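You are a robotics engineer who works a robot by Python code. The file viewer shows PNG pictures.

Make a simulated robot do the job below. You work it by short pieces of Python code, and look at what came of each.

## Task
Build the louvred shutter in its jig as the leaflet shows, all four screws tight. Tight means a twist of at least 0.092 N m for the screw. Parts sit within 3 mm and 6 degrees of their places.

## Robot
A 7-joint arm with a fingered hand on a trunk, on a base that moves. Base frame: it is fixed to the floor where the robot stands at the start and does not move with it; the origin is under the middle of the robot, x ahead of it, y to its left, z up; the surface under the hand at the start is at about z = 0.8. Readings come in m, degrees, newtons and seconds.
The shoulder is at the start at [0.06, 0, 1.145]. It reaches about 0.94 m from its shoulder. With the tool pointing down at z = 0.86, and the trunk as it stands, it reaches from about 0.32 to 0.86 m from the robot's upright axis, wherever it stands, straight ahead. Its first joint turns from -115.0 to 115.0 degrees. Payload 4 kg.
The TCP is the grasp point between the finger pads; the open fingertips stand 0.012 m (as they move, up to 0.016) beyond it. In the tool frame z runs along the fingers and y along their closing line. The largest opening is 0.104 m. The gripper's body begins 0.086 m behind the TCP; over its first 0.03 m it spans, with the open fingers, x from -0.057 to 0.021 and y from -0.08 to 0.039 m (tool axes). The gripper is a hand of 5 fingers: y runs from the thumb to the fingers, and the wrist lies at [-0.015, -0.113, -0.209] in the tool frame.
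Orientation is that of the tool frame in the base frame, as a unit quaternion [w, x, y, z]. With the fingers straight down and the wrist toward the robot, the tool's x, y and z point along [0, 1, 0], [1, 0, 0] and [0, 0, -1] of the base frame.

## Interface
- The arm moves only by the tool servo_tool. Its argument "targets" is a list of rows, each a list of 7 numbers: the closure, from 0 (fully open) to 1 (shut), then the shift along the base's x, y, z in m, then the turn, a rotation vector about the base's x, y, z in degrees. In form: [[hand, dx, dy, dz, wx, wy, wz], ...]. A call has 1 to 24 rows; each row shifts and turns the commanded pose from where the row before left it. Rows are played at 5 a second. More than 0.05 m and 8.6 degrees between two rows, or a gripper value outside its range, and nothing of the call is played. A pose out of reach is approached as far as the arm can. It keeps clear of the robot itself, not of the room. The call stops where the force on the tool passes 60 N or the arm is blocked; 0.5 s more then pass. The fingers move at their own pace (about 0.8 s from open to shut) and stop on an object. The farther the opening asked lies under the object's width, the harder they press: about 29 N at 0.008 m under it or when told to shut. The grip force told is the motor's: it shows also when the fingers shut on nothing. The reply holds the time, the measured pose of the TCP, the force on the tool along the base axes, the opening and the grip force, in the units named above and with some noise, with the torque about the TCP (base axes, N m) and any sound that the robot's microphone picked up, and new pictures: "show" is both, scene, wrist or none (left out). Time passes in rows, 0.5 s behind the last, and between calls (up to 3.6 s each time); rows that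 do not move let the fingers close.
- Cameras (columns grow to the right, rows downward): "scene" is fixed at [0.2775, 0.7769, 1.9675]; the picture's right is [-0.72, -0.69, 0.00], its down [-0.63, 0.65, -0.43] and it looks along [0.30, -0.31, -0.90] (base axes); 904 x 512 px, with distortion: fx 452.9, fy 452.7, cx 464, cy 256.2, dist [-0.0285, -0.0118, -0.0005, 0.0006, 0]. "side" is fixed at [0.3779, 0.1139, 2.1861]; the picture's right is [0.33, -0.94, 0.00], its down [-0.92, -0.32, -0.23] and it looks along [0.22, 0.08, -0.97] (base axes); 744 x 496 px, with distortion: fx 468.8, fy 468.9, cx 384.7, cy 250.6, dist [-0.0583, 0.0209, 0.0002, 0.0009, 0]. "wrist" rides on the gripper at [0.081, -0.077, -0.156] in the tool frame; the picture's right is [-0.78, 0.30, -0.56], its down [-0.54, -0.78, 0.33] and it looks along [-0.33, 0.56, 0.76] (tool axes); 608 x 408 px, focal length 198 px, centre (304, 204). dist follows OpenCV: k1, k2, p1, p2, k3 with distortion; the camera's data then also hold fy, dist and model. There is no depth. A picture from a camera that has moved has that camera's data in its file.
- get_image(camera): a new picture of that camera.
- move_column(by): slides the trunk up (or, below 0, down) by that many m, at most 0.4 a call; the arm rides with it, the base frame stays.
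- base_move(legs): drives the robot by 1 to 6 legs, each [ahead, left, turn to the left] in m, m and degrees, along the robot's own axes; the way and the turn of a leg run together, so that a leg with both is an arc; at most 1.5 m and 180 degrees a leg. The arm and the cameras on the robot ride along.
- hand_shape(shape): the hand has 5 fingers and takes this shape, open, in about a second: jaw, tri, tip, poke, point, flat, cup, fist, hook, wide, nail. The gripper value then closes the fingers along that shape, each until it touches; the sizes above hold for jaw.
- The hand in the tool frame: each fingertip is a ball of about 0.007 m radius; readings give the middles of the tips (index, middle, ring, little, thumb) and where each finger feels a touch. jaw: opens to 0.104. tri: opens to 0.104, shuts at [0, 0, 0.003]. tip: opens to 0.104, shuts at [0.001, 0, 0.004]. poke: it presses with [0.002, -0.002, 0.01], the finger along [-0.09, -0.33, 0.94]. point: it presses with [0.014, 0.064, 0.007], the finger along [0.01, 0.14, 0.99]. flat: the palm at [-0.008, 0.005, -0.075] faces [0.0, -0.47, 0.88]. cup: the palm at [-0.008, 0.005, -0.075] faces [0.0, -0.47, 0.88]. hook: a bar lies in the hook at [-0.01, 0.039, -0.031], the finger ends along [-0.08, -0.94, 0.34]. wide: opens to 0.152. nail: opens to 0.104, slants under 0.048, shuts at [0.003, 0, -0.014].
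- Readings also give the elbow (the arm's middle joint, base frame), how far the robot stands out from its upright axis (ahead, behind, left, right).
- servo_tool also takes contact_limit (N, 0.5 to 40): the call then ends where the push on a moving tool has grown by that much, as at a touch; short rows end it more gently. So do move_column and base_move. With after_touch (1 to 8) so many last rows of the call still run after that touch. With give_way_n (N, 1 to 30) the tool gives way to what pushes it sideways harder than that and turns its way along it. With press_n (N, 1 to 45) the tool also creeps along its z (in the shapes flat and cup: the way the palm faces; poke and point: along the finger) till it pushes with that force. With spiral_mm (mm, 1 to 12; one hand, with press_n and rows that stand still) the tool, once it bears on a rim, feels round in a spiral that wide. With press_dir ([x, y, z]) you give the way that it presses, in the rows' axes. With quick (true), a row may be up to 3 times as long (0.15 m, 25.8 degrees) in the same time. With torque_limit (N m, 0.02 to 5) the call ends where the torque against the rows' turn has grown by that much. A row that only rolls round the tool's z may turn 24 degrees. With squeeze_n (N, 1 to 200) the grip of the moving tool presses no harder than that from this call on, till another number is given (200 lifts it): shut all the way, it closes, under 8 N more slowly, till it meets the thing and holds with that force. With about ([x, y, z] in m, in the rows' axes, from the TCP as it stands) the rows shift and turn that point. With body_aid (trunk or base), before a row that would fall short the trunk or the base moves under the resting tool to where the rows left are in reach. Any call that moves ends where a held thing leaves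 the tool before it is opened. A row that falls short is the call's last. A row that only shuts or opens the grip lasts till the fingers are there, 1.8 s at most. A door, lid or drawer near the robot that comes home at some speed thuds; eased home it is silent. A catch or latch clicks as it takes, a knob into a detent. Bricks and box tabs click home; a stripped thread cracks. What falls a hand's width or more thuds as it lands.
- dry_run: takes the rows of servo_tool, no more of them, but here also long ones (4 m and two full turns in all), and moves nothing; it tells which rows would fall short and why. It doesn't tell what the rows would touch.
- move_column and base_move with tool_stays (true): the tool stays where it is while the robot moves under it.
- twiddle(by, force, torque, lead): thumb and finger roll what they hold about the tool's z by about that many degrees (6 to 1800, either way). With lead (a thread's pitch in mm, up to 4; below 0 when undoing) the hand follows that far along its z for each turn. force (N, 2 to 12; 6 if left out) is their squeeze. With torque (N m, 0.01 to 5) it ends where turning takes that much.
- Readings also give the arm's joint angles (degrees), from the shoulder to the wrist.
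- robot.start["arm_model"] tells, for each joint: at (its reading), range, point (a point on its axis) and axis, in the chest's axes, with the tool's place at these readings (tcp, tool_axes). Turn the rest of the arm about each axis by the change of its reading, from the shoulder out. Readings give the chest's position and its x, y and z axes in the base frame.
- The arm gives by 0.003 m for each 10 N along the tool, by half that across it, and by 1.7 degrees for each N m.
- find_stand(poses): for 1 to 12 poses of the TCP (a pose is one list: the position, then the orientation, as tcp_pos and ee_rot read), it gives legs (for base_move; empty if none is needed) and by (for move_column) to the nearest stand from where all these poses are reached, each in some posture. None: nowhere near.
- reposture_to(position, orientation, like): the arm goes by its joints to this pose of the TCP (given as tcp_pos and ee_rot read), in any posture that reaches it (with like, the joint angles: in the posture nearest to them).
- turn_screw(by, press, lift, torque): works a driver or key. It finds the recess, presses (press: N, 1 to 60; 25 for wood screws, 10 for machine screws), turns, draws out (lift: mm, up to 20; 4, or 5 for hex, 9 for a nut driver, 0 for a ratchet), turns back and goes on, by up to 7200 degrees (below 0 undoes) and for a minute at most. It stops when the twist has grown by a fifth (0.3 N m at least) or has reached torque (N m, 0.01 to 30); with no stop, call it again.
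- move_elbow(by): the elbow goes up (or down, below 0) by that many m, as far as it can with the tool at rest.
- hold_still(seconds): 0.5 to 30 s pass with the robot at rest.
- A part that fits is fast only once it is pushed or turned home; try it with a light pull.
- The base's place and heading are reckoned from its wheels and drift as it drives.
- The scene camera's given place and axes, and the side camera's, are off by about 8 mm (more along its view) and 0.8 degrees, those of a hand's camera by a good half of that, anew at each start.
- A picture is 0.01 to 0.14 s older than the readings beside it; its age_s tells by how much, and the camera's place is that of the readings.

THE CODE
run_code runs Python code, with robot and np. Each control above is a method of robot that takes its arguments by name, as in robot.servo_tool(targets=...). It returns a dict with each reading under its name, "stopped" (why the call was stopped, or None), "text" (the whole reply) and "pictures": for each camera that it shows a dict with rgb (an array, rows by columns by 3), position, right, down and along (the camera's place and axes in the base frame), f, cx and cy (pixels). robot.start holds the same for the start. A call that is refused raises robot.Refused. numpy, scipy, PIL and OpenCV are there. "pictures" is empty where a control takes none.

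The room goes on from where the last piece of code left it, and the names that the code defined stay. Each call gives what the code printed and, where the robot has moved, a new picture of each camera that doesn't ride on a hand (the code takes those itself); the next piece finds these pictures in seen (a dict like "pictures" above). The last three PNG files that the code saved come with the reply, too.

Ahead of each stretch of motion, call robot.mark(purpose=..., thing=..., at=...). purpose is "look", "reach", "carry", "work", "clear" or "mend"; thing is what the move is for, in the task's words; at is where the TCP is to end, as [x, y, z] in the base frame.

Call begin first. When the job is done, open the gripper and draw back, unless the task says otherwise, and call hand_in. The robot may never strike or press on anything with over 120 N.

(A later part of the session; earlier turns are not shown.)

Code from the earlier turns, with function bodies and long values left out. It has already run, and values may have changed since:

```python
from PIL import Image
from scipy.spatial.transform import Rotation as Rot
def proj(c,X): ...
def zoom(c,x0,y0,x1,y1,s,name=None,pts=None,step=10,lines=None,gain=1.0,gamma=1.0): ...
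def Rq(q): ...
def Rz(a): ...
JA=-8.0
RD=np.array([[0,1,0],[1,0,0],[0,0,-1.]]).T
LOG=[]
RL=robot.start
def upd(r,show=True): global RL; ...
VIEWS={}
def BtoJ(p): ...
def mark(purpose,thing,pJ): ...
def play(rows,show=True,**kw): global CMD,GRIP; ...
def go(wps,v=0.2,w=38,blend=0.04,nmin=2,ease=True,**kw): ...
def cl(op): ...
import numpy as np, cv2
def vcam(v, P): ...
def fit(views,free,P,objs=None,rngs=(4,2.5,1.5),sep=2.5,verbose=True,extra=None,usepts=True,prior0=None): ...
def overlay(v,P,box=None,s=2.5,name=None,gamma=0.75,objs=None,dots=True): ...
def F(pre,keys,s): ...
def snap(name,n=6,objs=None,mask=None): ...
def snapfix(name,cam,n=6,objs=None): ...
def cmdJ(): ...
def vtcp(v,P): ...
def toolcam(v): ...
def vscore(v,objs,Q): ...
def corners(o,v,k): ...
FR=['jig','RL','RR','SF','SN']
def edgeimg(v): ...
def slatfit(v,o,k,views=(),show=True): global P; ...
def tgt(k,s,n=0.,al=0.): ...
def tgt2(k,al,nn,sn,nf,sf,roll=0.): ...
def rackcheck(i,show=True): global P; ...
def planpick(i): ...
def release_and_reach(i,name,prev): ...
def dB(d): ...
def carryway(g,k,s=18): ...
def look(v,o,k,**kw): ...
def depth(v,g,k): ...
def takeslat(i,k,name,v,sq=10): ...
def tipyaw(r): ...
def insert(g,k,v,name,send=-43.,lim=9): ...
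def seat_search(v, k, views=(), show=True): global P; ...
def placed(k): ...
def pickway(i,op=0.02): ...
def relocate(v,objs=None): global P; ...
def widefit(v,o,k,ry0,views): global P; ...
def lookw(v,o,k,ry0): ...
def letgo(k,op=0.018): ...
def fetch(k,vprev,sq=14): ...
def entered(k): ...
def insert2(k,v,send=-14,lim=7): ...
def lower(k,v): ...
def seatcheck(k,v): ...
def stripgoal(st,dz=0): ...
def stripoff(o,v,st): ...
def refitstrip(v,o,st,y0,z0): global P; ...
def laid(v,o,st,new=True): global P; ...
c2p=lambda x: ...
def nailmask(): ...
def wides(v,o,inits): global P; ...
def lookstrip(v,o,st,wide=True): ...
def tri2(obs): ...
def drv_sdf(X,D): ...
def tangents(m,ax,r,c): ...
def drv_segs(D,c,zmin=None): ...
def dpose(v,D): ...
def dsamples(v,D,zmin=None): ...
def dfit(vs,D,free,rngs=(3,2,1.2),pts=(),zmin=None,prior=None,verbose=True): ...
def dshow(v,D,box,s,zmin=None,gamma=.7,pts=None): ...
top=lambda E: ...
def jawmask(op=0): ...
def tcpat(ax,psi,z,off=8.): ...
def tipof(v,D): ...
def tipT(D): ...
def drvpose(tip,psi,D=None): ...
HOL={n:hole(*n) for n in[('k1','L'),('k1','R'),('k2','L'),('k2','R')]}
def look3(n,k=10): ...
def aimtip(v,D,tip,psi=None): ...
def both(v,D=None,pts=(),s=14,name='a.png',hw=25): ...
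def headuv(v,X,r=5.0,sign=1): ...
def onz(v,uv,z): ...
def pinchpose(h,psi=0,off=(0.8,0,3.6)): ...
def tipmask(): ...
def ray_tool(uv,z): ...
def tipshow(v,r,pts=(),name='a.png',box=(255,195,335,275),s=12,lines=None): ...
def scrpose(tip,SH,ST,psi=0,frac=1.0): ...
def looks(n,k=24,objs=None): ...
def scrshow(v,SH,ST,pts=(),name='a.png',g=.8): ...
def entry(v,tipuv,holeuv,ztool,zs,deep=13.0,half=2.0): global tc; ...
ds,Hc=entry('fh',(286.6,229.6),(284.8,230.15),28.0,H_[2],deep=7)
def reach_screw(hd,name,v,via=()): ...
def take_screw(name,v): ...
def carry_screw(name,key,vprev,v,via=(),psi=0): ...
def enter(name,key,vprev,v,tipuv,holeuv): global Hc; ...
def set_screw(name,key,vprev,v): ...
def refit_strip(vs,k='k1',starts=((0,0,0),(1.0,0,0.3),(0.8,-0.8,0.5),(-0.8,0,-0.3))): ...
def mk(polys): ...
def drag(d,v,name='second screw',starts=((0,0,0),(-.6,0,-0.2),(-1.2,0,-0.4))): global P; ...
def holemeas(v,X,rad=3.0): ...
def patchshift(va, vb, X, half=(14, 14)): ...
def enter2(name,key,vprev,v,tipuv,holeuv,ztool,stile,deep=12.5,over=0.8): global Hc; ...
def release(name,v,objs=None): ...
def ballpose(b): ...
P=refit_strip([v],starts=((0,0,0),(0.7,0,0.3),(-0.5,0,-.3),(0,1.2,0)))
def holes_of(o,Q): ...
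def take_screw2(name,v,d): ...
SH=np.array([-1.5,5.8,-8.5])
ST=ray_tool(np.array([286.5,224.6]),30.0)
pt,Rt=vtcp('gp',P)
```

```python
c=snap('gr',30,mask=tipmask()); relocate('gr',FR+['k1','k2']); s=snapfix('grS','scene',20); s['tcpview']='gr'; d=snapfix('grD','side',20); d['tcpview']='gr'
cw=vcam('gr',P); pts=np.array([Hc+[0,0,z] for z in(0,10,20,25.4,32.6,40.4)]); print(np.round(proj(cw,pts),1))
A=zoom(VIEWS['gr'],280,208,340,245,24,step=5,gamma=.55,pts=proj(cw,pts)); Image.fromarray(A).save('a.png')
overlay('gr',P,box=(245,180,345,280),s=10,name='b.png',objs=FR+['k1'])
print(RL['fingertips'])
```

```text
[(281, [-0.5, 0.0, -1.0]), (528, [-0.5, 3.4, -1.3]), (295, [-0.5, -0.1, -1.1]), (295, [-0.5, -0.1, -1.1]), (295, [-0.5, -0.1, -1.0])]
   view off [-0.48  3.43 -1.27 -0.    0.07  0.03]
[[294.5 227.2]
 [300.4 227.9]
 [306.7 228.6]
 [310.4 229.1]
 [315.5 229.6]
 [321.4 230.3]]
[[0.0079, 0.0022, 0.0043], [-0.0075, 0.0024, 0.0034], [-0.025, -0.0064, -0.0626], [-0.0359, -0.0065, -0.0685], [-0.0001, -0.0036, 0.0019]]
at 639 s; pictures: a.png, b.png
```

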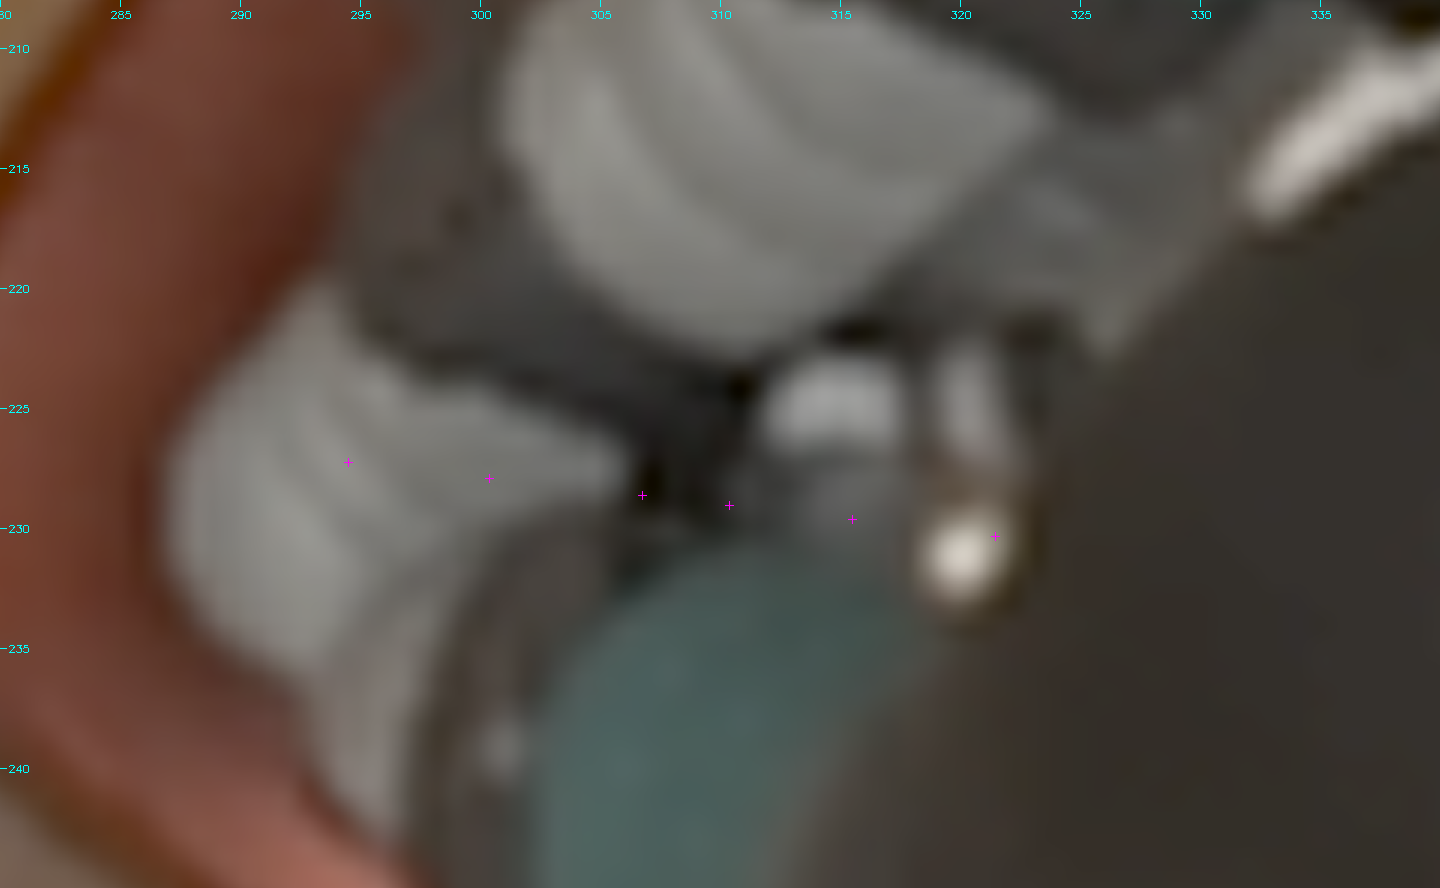

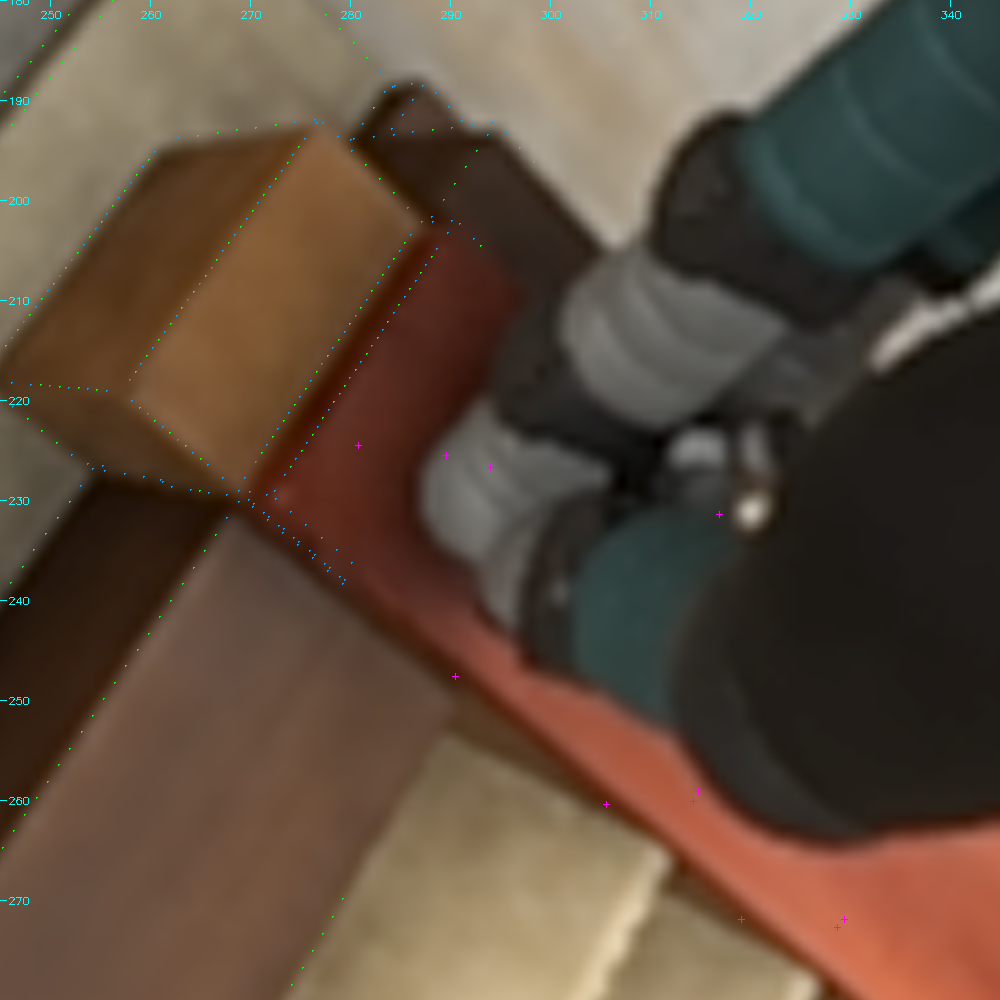

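```python
pc,Rc=cmdJ(); end=pc+np.array([-1.6,0.6,18.0])/1000
mark('mend','third screw',end)
r=go([(pc+np.array([-0.3,0,9])/1000,Rc,1.0),(end,Rc,1.0)],v=0.02,blend=0.003); print(r['fingertips'],r.get('touch'))
def relocate2(v,objs,like):
    global P
    fr={**F('v'+v,'x y z',1.0),**F('v'+v,'rx ry rz',.08)}; pri={k:0 for k in fr}; res=[]
    b=np.array([P['v'+like+'.'+a] for a in 'xyz'])
    for st in[(0,0,0),(0,1,0),(0,-1,0),(-1,0,0),(1,0,0)]:
        Q=dict(P); Q.update(pri); Q.update(zip(['v'+v+'.'+a for a in 'xyz'],b+st))
        Q=fit([v],fr,Q,objs=objs,rngs=(2.5,1.5),sep=2.0,prior0=pri,verbose=False); res.append((vscore(v,objs,Q),Q))
    print('   ',[(round(s),np.round([Q['v'+v+'.'+k] for k in 'xyz'],1).tolist()) for s,Q in res])
    P=max(res,key=lambda x:x[0])[1]; print('   tcp',np.round(vtcp(v,P)[0],2))
def peek(v,like,n=24):
    snap(v,n,mask=tipmask()); relocate2(v,FR+['k1','k2'],like); cw=vcam(v,P); print('hole uv',np.round(proj(cw,Hc[None]),1))
    Image.fromarray(np.hstack([zoom(VIEWS[v],276,216,298,236,36,step=1,gamma=.6,pts=proj(cw,Hc[None])),zoom(VIEWS[v],280,210,330,250,18,step=5,gamma=.55)])).save('a.png')
peek('gs','gr')
```

```text
t 641.3 stop None p [0.6737, 0.4309, 0.8908] F [0.4, 0.5, -0.8] T [-0.01, 0.02, 0.0] op 0.0 gf 4.2 q [-62.1, 70.0, -62.8, 89.5, -114.4, -38.0, 154.9]
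   {"joints allow a turn about the tool's z of": [10.0, -140.0]}
   J [ 90.  172.  890.6] rot(z,y,x) [  6.26  11.8  -14.05] true-cmd [ 1.3 -1.5  2.5] [ 0.04 -0.07 -0.19]
[[0.0079, 0.0022, 0.0043], [-0.0075, 0.0024, 0.0034], [-0.025, -0.0064, -0.0626], [-0.0359, -0.0065, -0.0685], [-0.0001, -0.0036, 0.0019]] None
    [(544, [-0.4, 1.6, -1.1]), (484, [-0.3, 1.7, -0.8]), (547, [-0.4, 1.6, -1.1]), (541, [-0.4, 1.6, -1.1]), (545, [-0.4, 1.6, -1.1])]
   tcp [ 89.53 173.55 889.56]
hole uv [[285.5 224.3]]
at 641 s; pictures: scene, side, a.png
```

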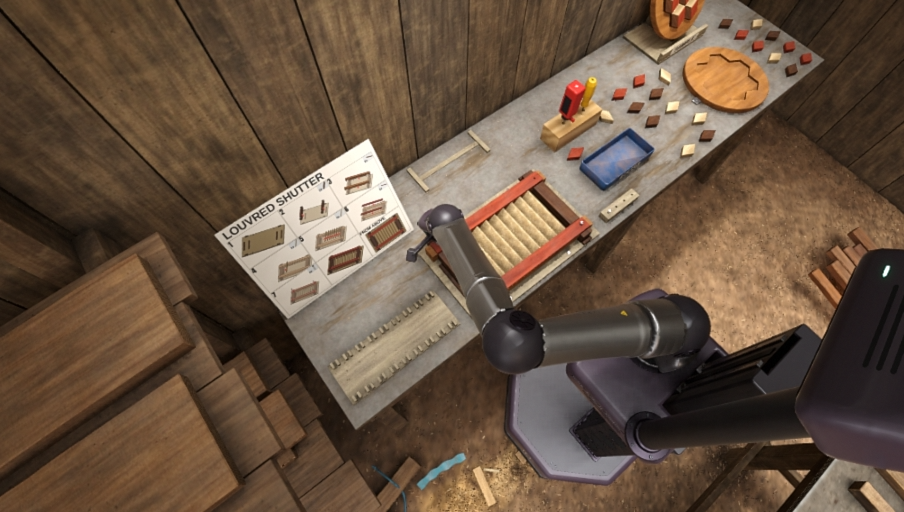

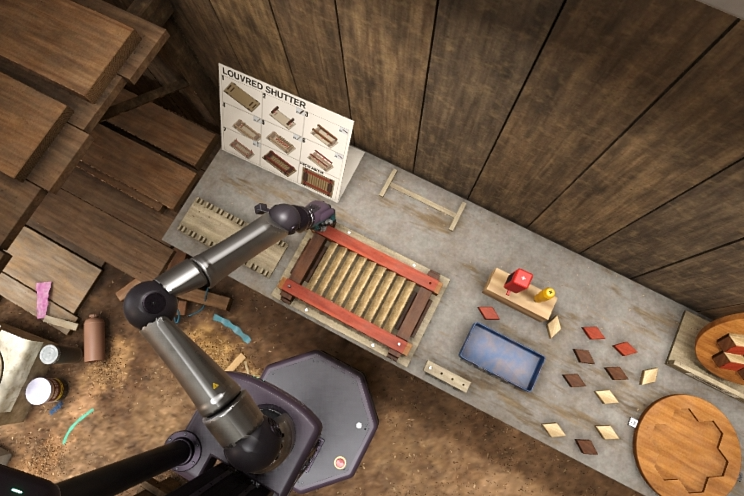

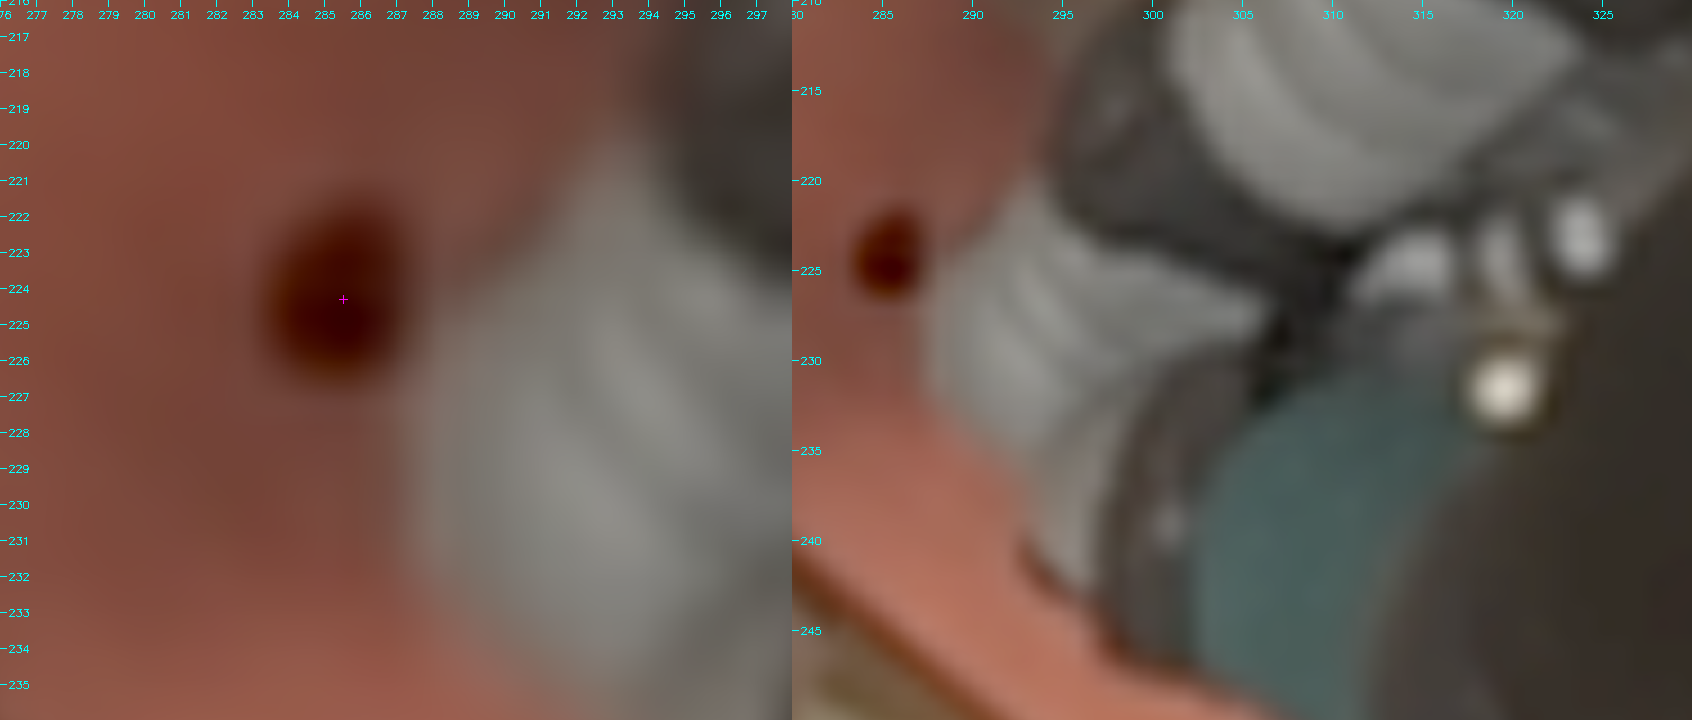

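```python
for x in LOG:
    t=x.get('time',0)
    if 506<t<616 and 'tcp_pos' in x:
        p=BtoJ(np.array(x['tcp_pos']))*1000; R=Rz(JA).T@Rq(x['ee_rot'])
        print(t,np.round(p,0),np.round(Rot.from_matrix(R@RD.T).as_euler('zyx',degrees=True),0),x.get('opening'),x.get('stopped'),x.get('ft_force'))
ims=[zoom(VIEWS[k],275,210,335,245,8,step=5,gamma=.5) for k in('fr','fs','ft','fu','fv','fw','fx','fy','fz','gb','gc','gd')]
Image.fromarray(np.vstack([np.hstack(ims[i:i+3]) for i in(0,3,6,9)])).save('a.png')
```

```text
507.1 [  95. -176.  893.] [  0.   6. -10.] 0.0 None [-0.7, -0.7, 0.5]
509.1 [  95. -178.  876.] [  0.   6. -10.] 0.0 None [-0.3, 0.5, -0.2]
510.2 [  93. -179.  872.] [  0.   6. -10.] 0.0 stopped in row 3: the held thing left the tool; the commanded pose is now the measured one [-0.5, 0.6, 0.2]
513.1 [  92. -177.  903.] [  0.   6. -10.] 0.0268 None [0.3, -0.4, -0.7]
514.8 [  93. -176.  878.] [  0.   6. -10.] 0.0462 None [-0.4, 0.6, 0.0]
518.2 [  93. -176.  878.] [  0.   6. -10.] 0.0003 None [0.4, -0.3, 0.7]
519.5 [  88. -175.  878.] [  0.   6. -10.] 0.0003 None [0.0, -0.7, 0.3]
520.5 [  86. -173.  878.] [  0.   6. -10.] 0.0003 None [0.5, -1.1, 0.4]
522.7 [  97. -177.  871.] [  0.   6. -10.] 0.0003 None [0.1, -0.1, 0.3]
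524.4 [  91. -174.  870.] [  0.   6. -10.] 0.0003 None [-0.3, -0.4, 0.1]
546.2 [  89. -174.  872.] [  0.   6. -10.] 0.0003 None [0.1, 0.4, 0.3]
549.6 [  93. -175.  872.] [  0.   6. -10.] 0.0003 None [-0.4, 0.1, -0.5]
551.0 [  87. -176.  870.] [  0.   6. -10.] 0.0003 None [0.5, -1.2, 0.1]
552.9 [  94. -175.  901.] [  0.   6. -10.] 0.0003 None [0.2, 0.5, -0.1]
583.4 [ 92. 173. 892.] [ 16.  20. -22.] 0.0003 None [-0.1, 0.6, -0.5]
585.8 [ 92. 169. 872.] [ 16.  20. -22.] 0.0003 None [-0.6, 1.2, 0.2]
595.5 [ 92. 172. 906.] [ 16.  20. -22.] 0.0328 None [0.2, 1.0, 0.9]
600.1 [ 92. 172. 906.] [ 16.  20. -22.] 0.0 None [-0.8, 0.3, -0.7]
603.1 [-111.  173.  902.] [ 8.  4. -6.] 0.0 None [-0.6, 0.2, -0.1]
605.0 [-161.  173.  863.] [ 8.  4. -6.] 0.0 None [-0.2, 0.0, -0.3]
606.8 [-138.  174.  862.] [ 8.  4. -6.] 0.0 None [1.1, 0.5, -0.9]
608.9 [-102.  174.  892.] [ 9.  7. -6.] 0.0 None [-0.6, 0.2, -1.0]
612.2 [-103.  173.  870.] [ 9.  7. -6.] 0.0 None [-1.0, -0.4, 2.0]
614.5 [-101.  173.  872.] [ 8.  7. -6.] 0.0329 None [1.7, -0.5, 2.9]
at 641 s; pictures: a.png
```

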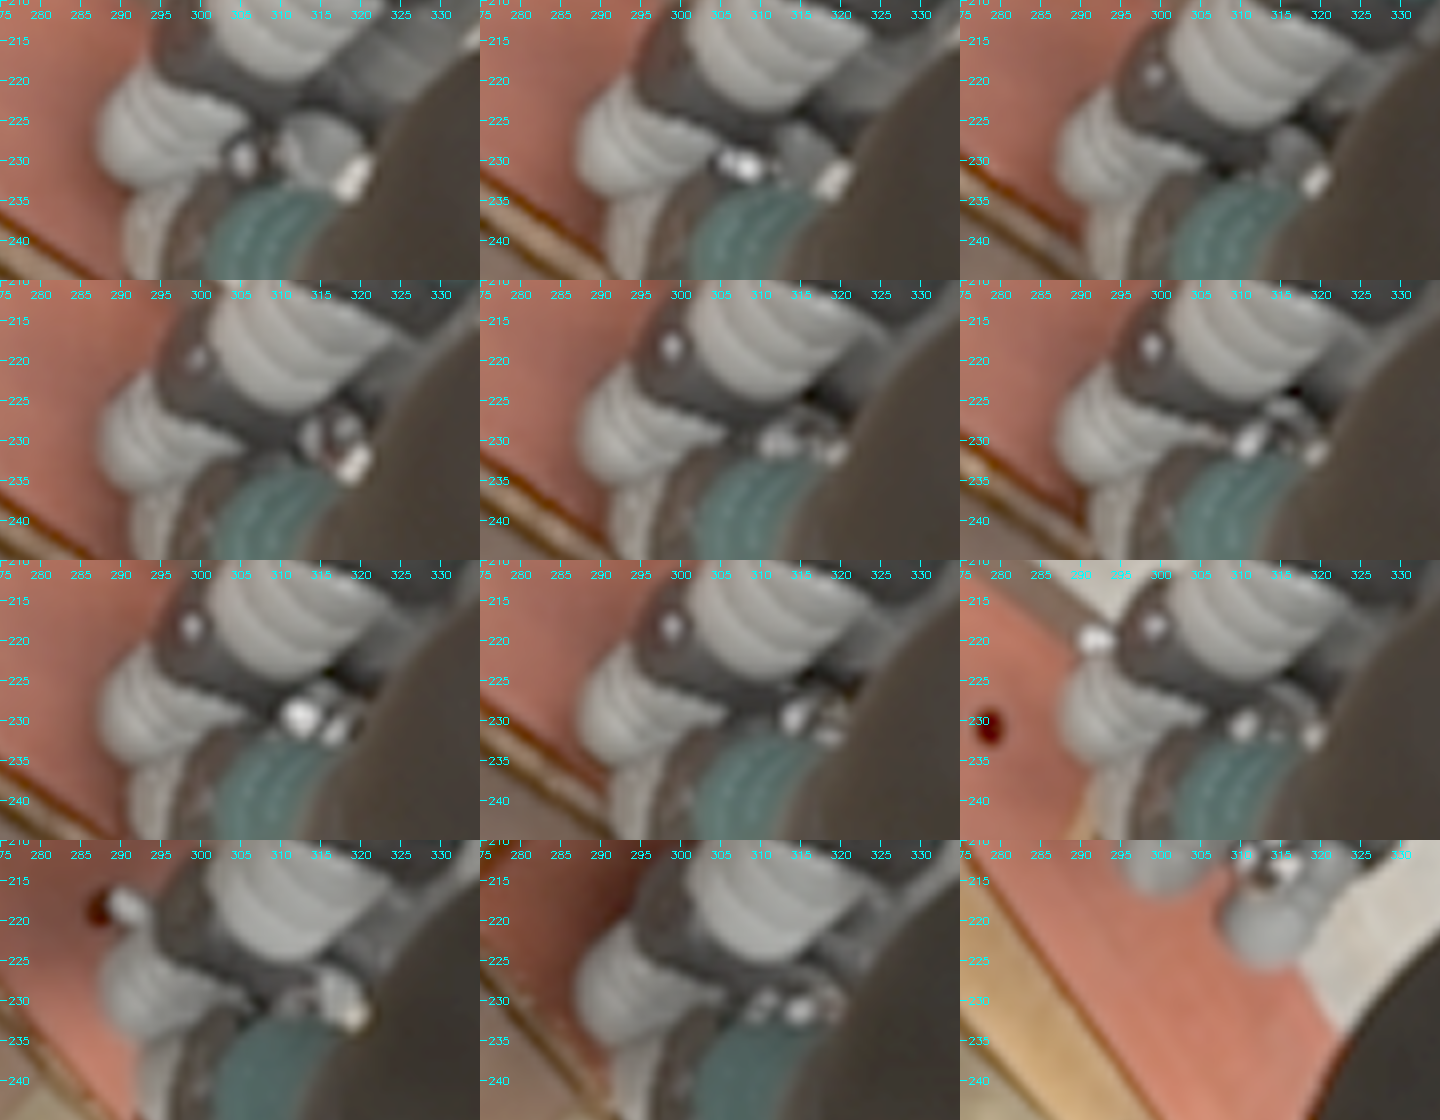

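```python
r=upd(robot.hold_still(seconds=6)); print(r['fingertips'],r.get('touch'))
snap('gt',30,mask=tipmask())
for k in 'x y z rx ry rz'.split(): P['vgt.'+k]=P['vgs.'+k]
Image.fromarray(np.vstack([zoom(VIEWS[v],280,212,335,240,24,step=2,gamma=.5) for v in('gs','gt')])).save('a.png')
tc=toolcam('gs')
for z in(-26,-23,-20): print(ray_tool(np.array([322.5,223.5]),z),ray_tool(np.array([313,224.6]),z+13))
```

```text
t 647.4 stop None p [0.674, 0.4311, 0.8907] F [0.2, 0.4, -0.6] T [0.0, -0.02, 0.0] op 0.0 gf 4.0 q [-62.1, 70.0, -62.8, 89.4, -114.4, -38.0, 155.0]
   {'mean force': [0.13, 0.06, 0.0]}
[[0.0079, 0.0022, 0.0043], [-0.0075, 0.0024, 0.0034], [-0.025, -0.0064, -0.0626], [-0.0359, -0.0065, -0.0685], [-0.0001, -0.0036, 0.0019]] None
[ -2.32   4.94 -26.  ] [ -0.74   6.77 -13.  ]
[ -4.18   6.97 -23.  ] [ -2.4    8.66 -10.  ]
[ -6.04   9.   -20.  ] [-4.05 10.54 -7.  ]
at 647 s; pictures: scene, side, a.png
```

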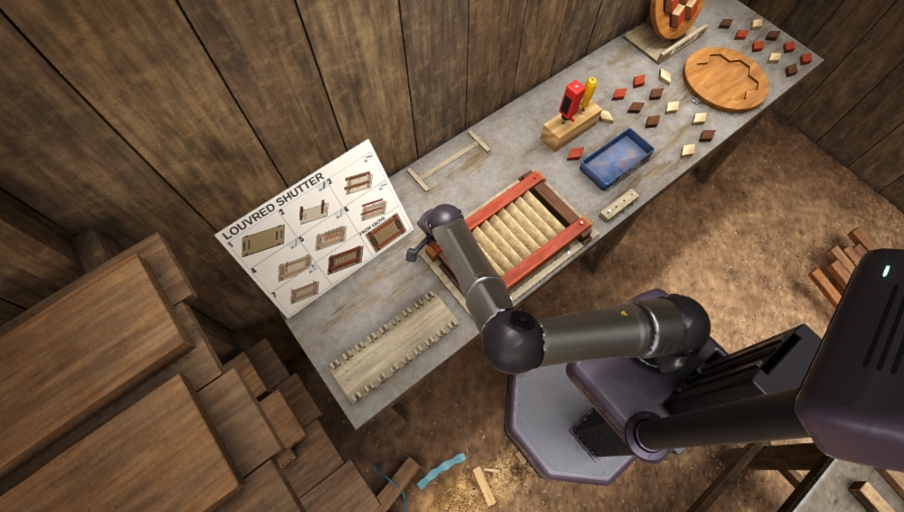

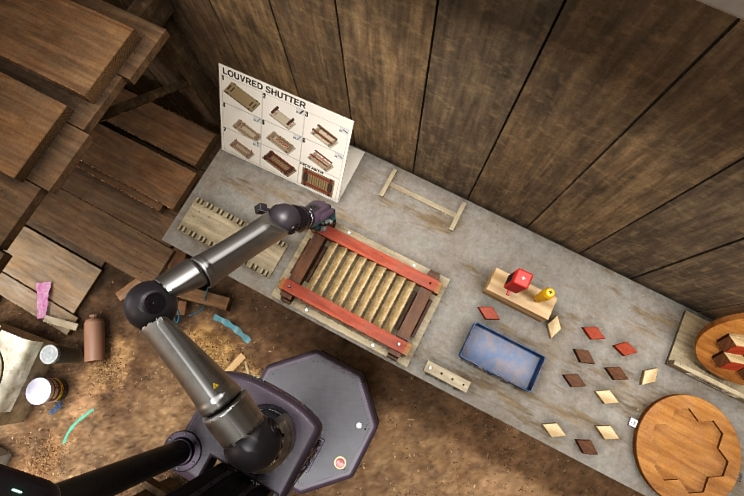

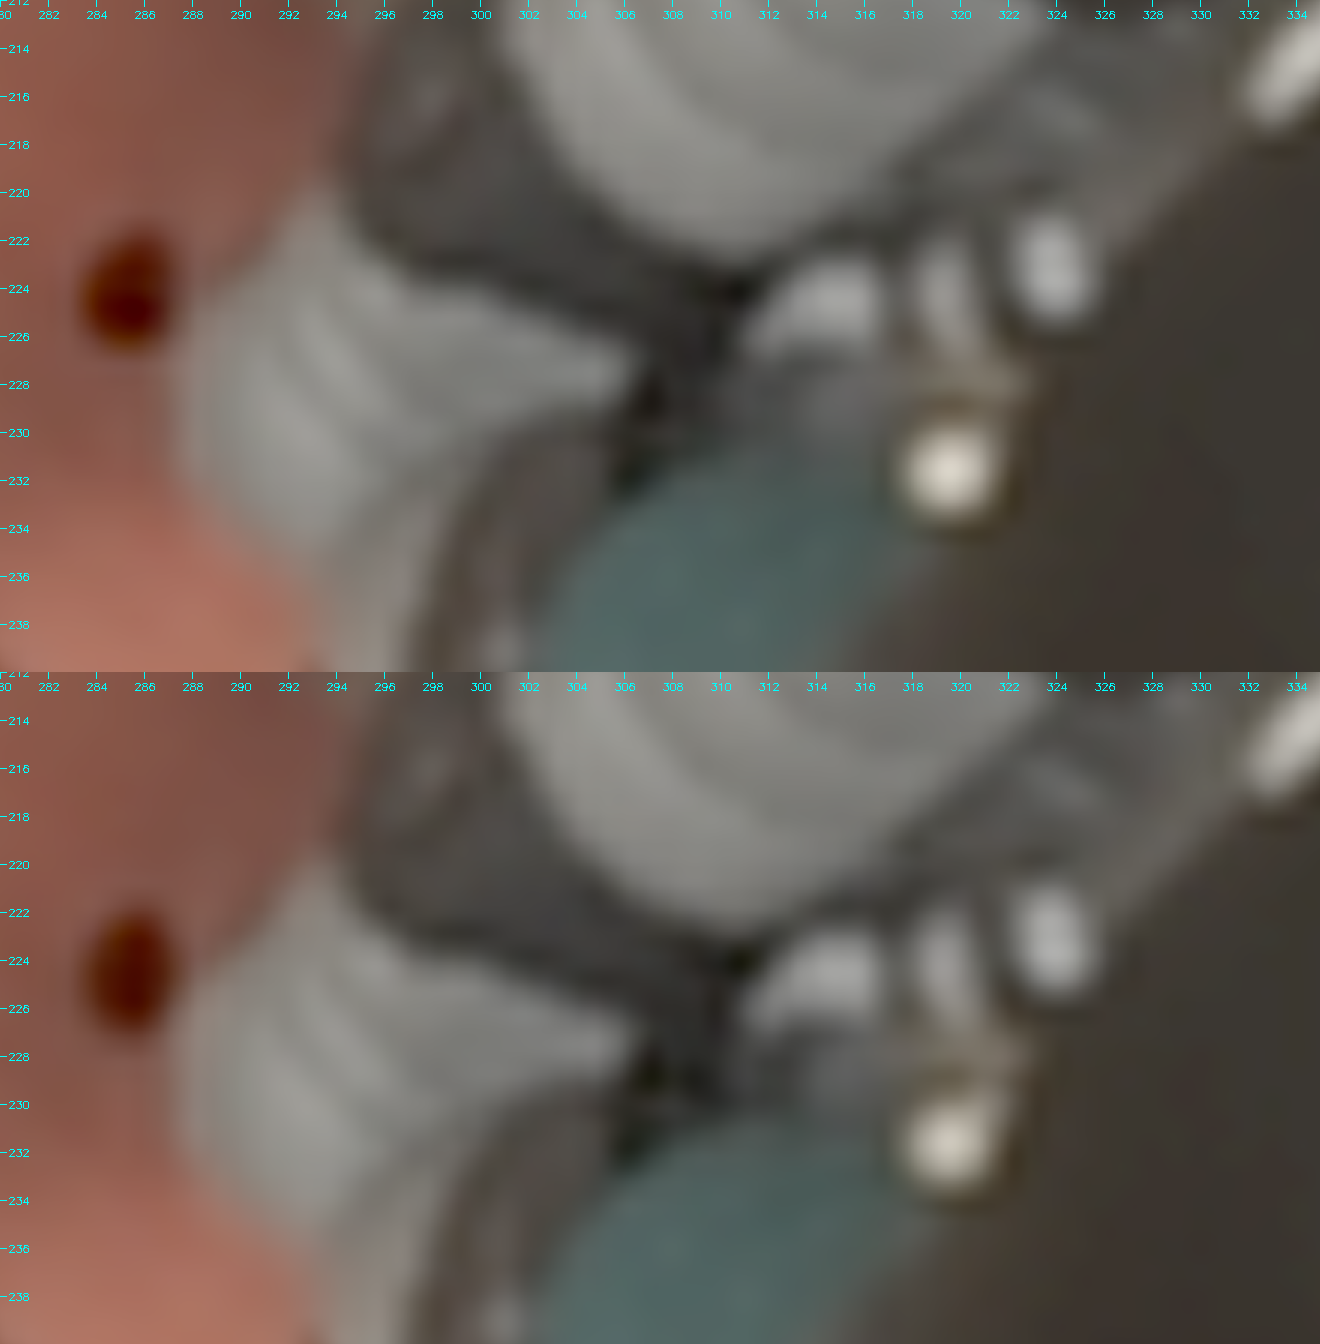

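```python
mark('mend','third screw',cmdJ()[0])
g=cl(0.0032)
r=play([[g,0,0,0,0,0,0]]); print(r['fingertips'],r.get('touch'))
peek('gu','gs')
```

```text
t 648.6 stop None p [0.674, 0.4311, 0.8907] F [-0.4, 0.2, 0.2] T [0.0, 0.01, -0.01] op 0.0039 gf 0.2 q [-62.1, 70.0, -62.8, 89.4, -114.4, -38.0, 155.0]
   {'mean force': [0.15, -0.11, 0.03], "joints allow a turn about the tool's z of": [10.0, -140.0]}
   J [ 90.1 172.  890.5] rot(z,y,x) [  6.27  11.8  -14.06] true-cmd [ 1.4 -1.5  2.5] [ 0.03 -0.07 -0.19]
[[0.0091, 0.0092, 0.0034], [-0.0086, 0.01, 0.004], [-0.025, -0.0072, -0.0557], [-0.0366, -0.0077, -0.062], [0.0, -0.0104, 0.0035]] None
    [(541, [-0.2, 1.8, -1.1]), (541, [-0.2, 1.8, -1.1]), (546, [-0.2, 1.8, -1.1]), (543, [-0.2, 1.8, -1.1]), (541, [-0.2, 1.8, -1.1])]
   tcp [ 89.85 173.79 889.43]
hole uv [[285.6 224.7]]
at 649 s; pictures: scene, side, a.png
```

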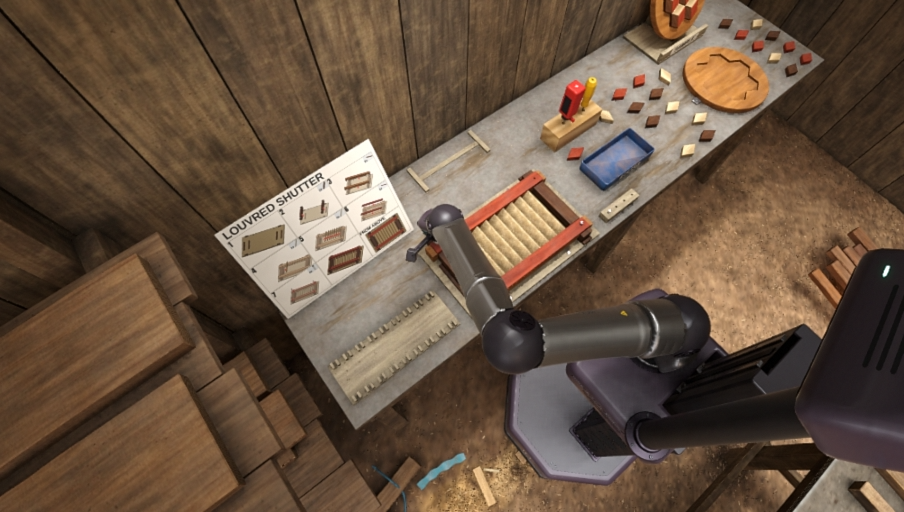

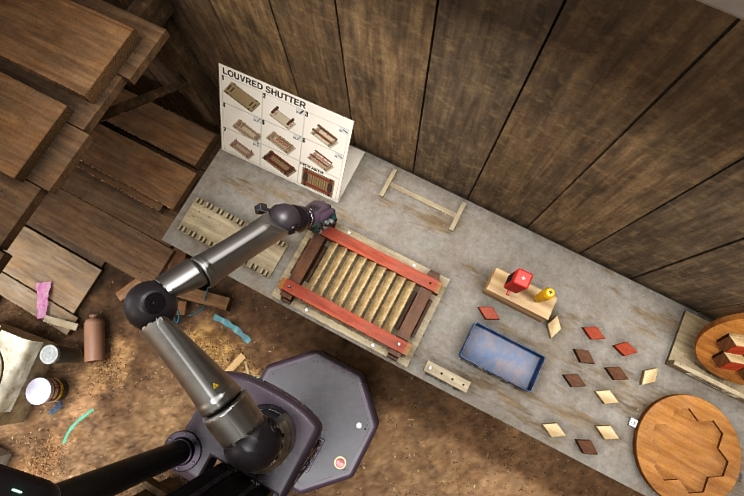

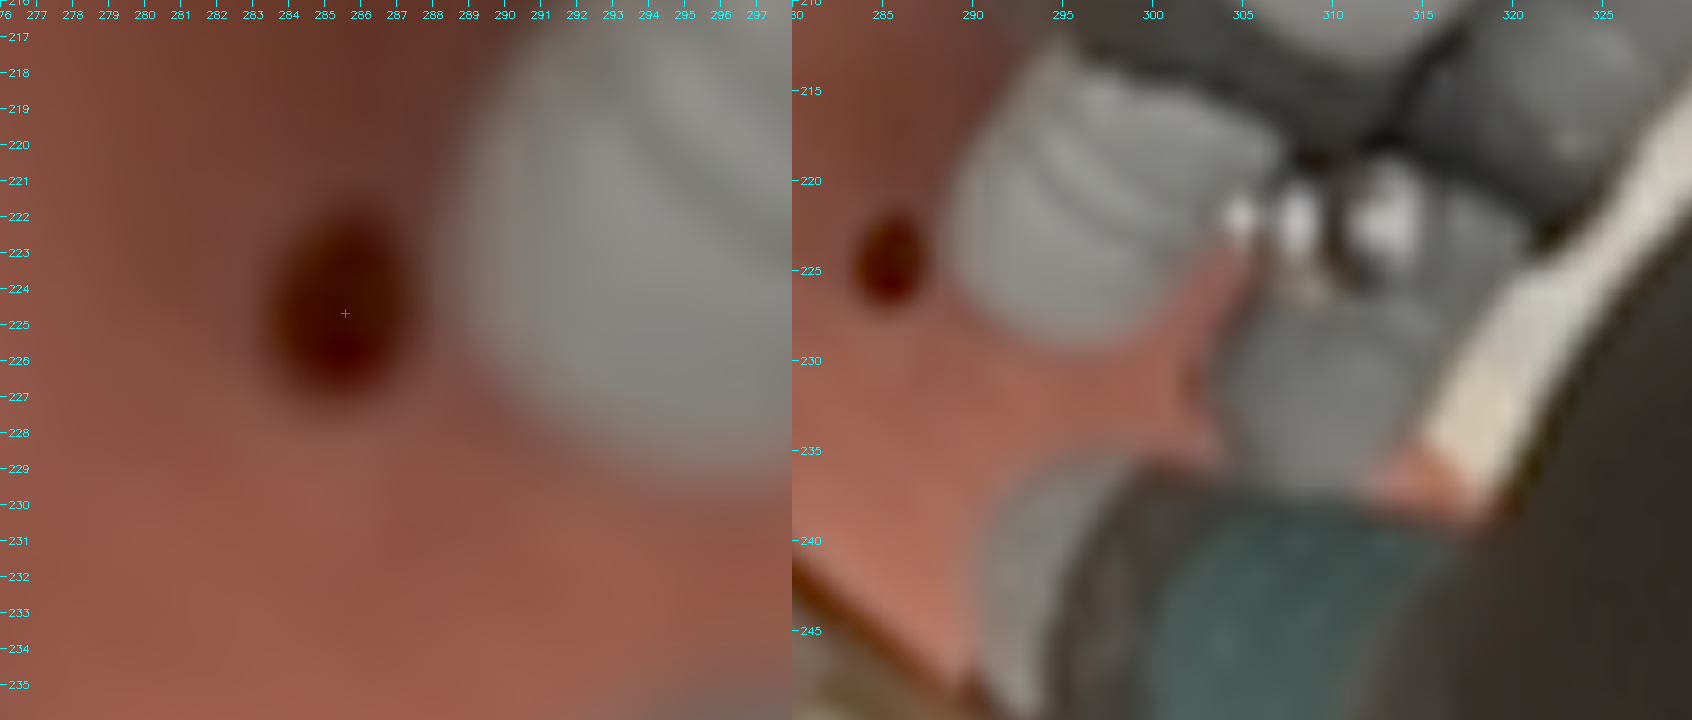

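```python
pc,Rc=cmdJ(); mark('mend','third screw',pc+[0,0,0.004])
r=play([[g,0,0,0.002,0,0,0],[g,0,0,0.002,0,0,0],[g,0,0,0,0,0,0],[1.0,0,0,0,0,0,0]],squeeze_n=4); print(r['fingertips'],r.get('touch'))
peek('gv','gs')
```

```text
t 650.1 stop None p [0.6736, 0.4317, 0.8938] F [0.0, 0.5, -0.2] T [0.02, -0.03, -0.03] op 0.0 gf 3.7 q [-62.4, 69.7, -63.2, 89.4, -114.7, -38.5, 155.1]
   {'mean force': [-0.07, -0.51, -0.03], "joints allow a turn about the tool's z of": [10.0, -140.0]}
   J [ 89.2 172.1 894.7] rot(z,y,x) [  6.33  11.89 -14.03] true-cmd [ 0.5 -1.3  2.6] [ 0.07  0.04 -0.15]
[[0.009, 0.0057, 0.0039], [-0.0088, 0.004, 0.0035], [-0.0245, -0.0071, -0.0575], [-0.0368, -0.0076, -0.0633], [-0.0004, -0.0046, 0.0035]] None
    [(556, [0.6, 2.2, -1.1]), (557, [0.6, 2.2, -1.1]), (560, [0.6, 2.1, -1.2]), (551, [0.6, 2.2, -1.1]), (557, [0.6, 2.2, -1.1])]
   tcp [ 89.82 174.15 893.65]
hole uv [[283.7 224.6]]
at 650 s; pictures: scene, side, a.png
```

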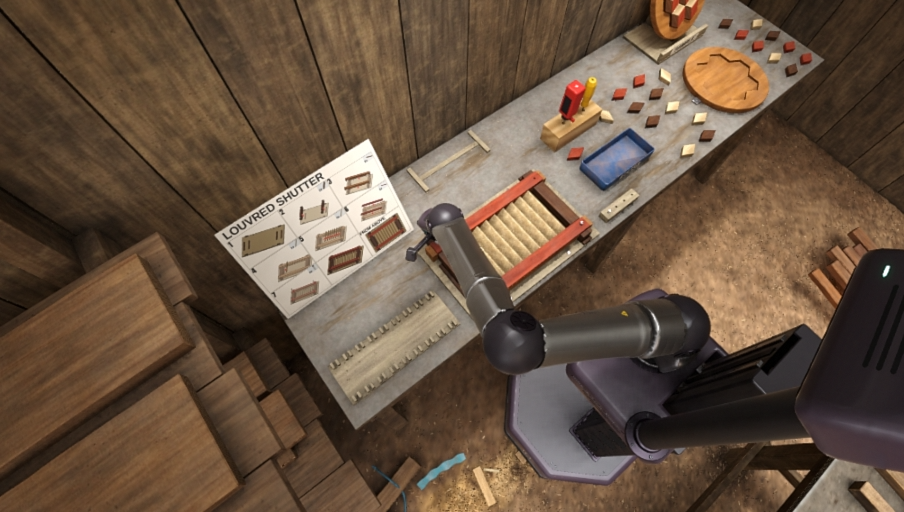

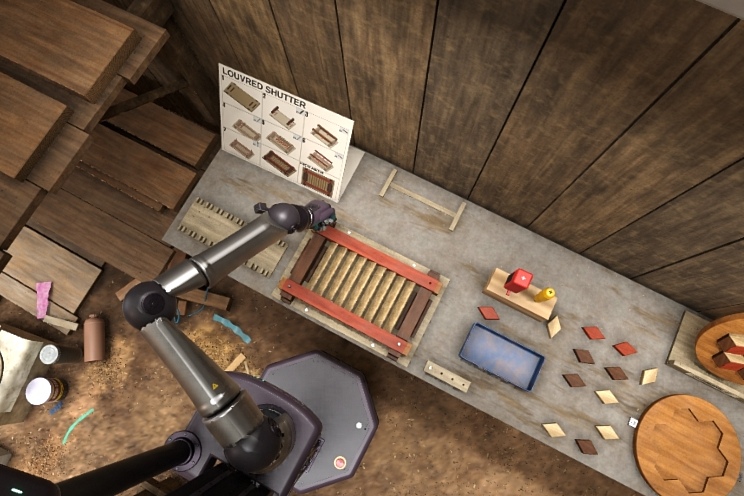

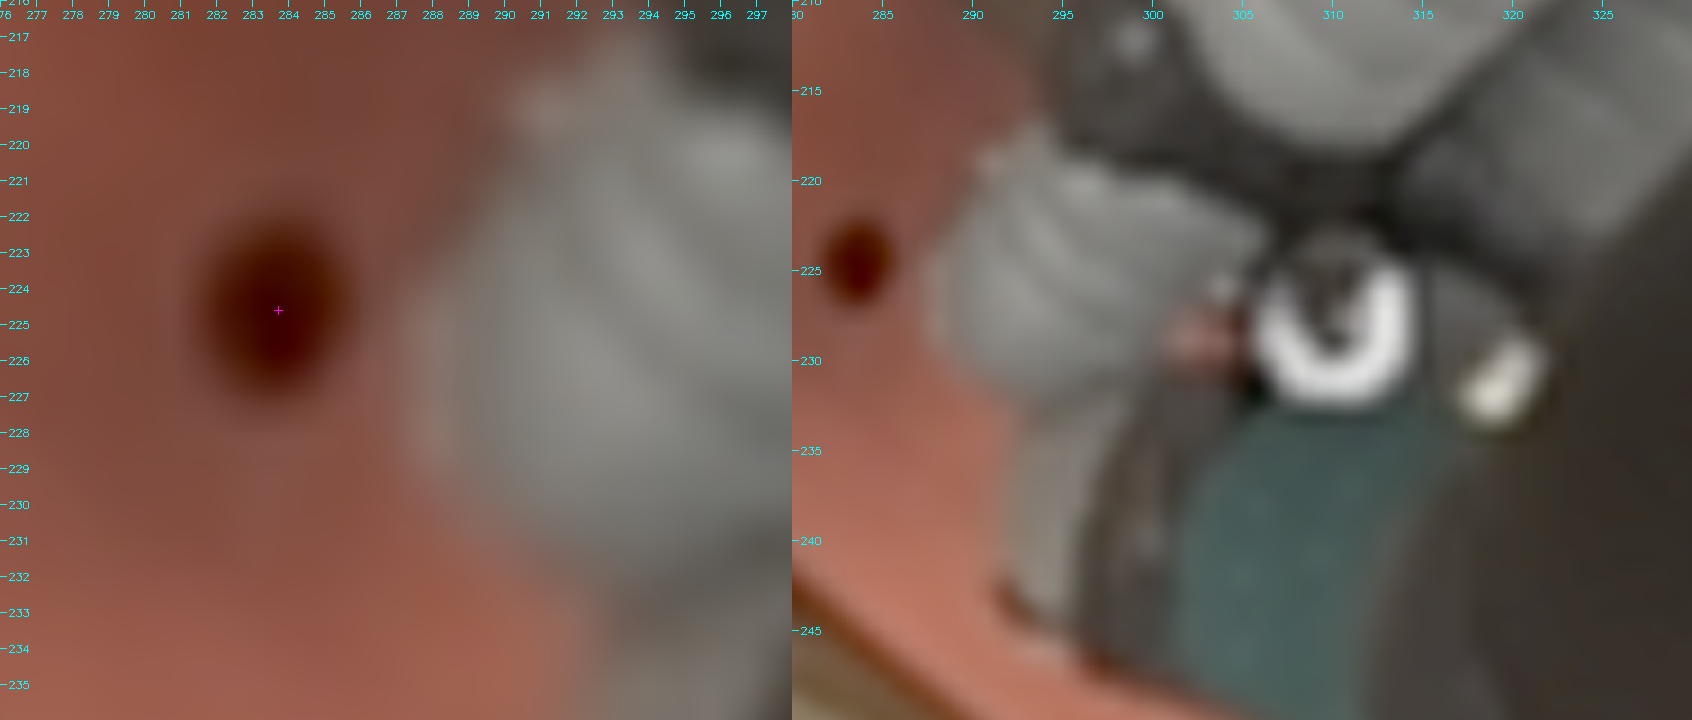

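```python
tc=toolcam('gv')
Image.fromarray(np.hstack([zoom(VIEWS['gv'],284,213,300,229,45,step=1,gamma=.8),zoom(VIEWS['gv'],300,219,318,235,45,step=1,gamma=.8)])).save('a.png')
def scrcands(huv,tuv,zs=(-12,-11,-10,-9,-8,-7)):
    out={}
    for zh in zs:
        h=ray_tool(np.array(huv,float),zh)
        best=min(np.arange(15,40,.1),key=lambda z:abs(np.linalg.norm(ray_tool(np.array(tuv,float),z)-h)-40.4))
        t=ray_tool(np.array(tuv,float),best); a=(t-h)/np.linalg.norm(t-h); out[zh]=(h,t)
        ft=np.array(RL['fingertips'])*1000
        dist=lambda c:np.linalg.norm(np.cross(np.array(c)-h,a))
        print(h,t,'slant',round(np.degrees(np.arccos(a[2])),1),'5 mm down',np.round(h+5*a,1),'d index',round(dist(ft[0]),1),'d mid',round(dist(ft[1]),1))
    return out
cand=scrcands([310.2,227.4],[291.9,219.9])
```

```text
[  0.62   3.17 -12.  ] [ 5.83 20.32 24.2 ] slant 26.3 5 mm down [ 1.3  5.3 -7.5] d index 7.8 d mid 12.6
[  0.08   3.77 -11.  ] [ 5.43 20.9  25.2 ] slant 26.4 5 mm down [ 0.7  5.9 -6.5] d index 8.3 d mid 12.1
[ -0.46   4.37 -10.  ] [ 5.03 21.47 26.2 ] slant 26.4 5 mm down [ 0.2  6.5 -5.5] d index 8.9 d mid 11.6
[-1.    4.97 -9.  ] [ 4.62 22.04 27.2 ] slant 26.4 5 mm down [-0.3  7.1 -4.5] d index 9.6 d mid 11.1
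[-1.54  5.57 -8.  ] [ 4.22 22.62 28.2 ] slant 26.4 5 mm down [-0.8  7.7 -3.5] d index 10.2 d mid 10.7
[-2.08  6.17 -7.  ] [ 3.82 23.19 29.2 ] slant 26.5 5 mm down [-1.4  8.3 -2.5] d index 10.8 d mid 10.2
at 650 s; pictures: a.png
```

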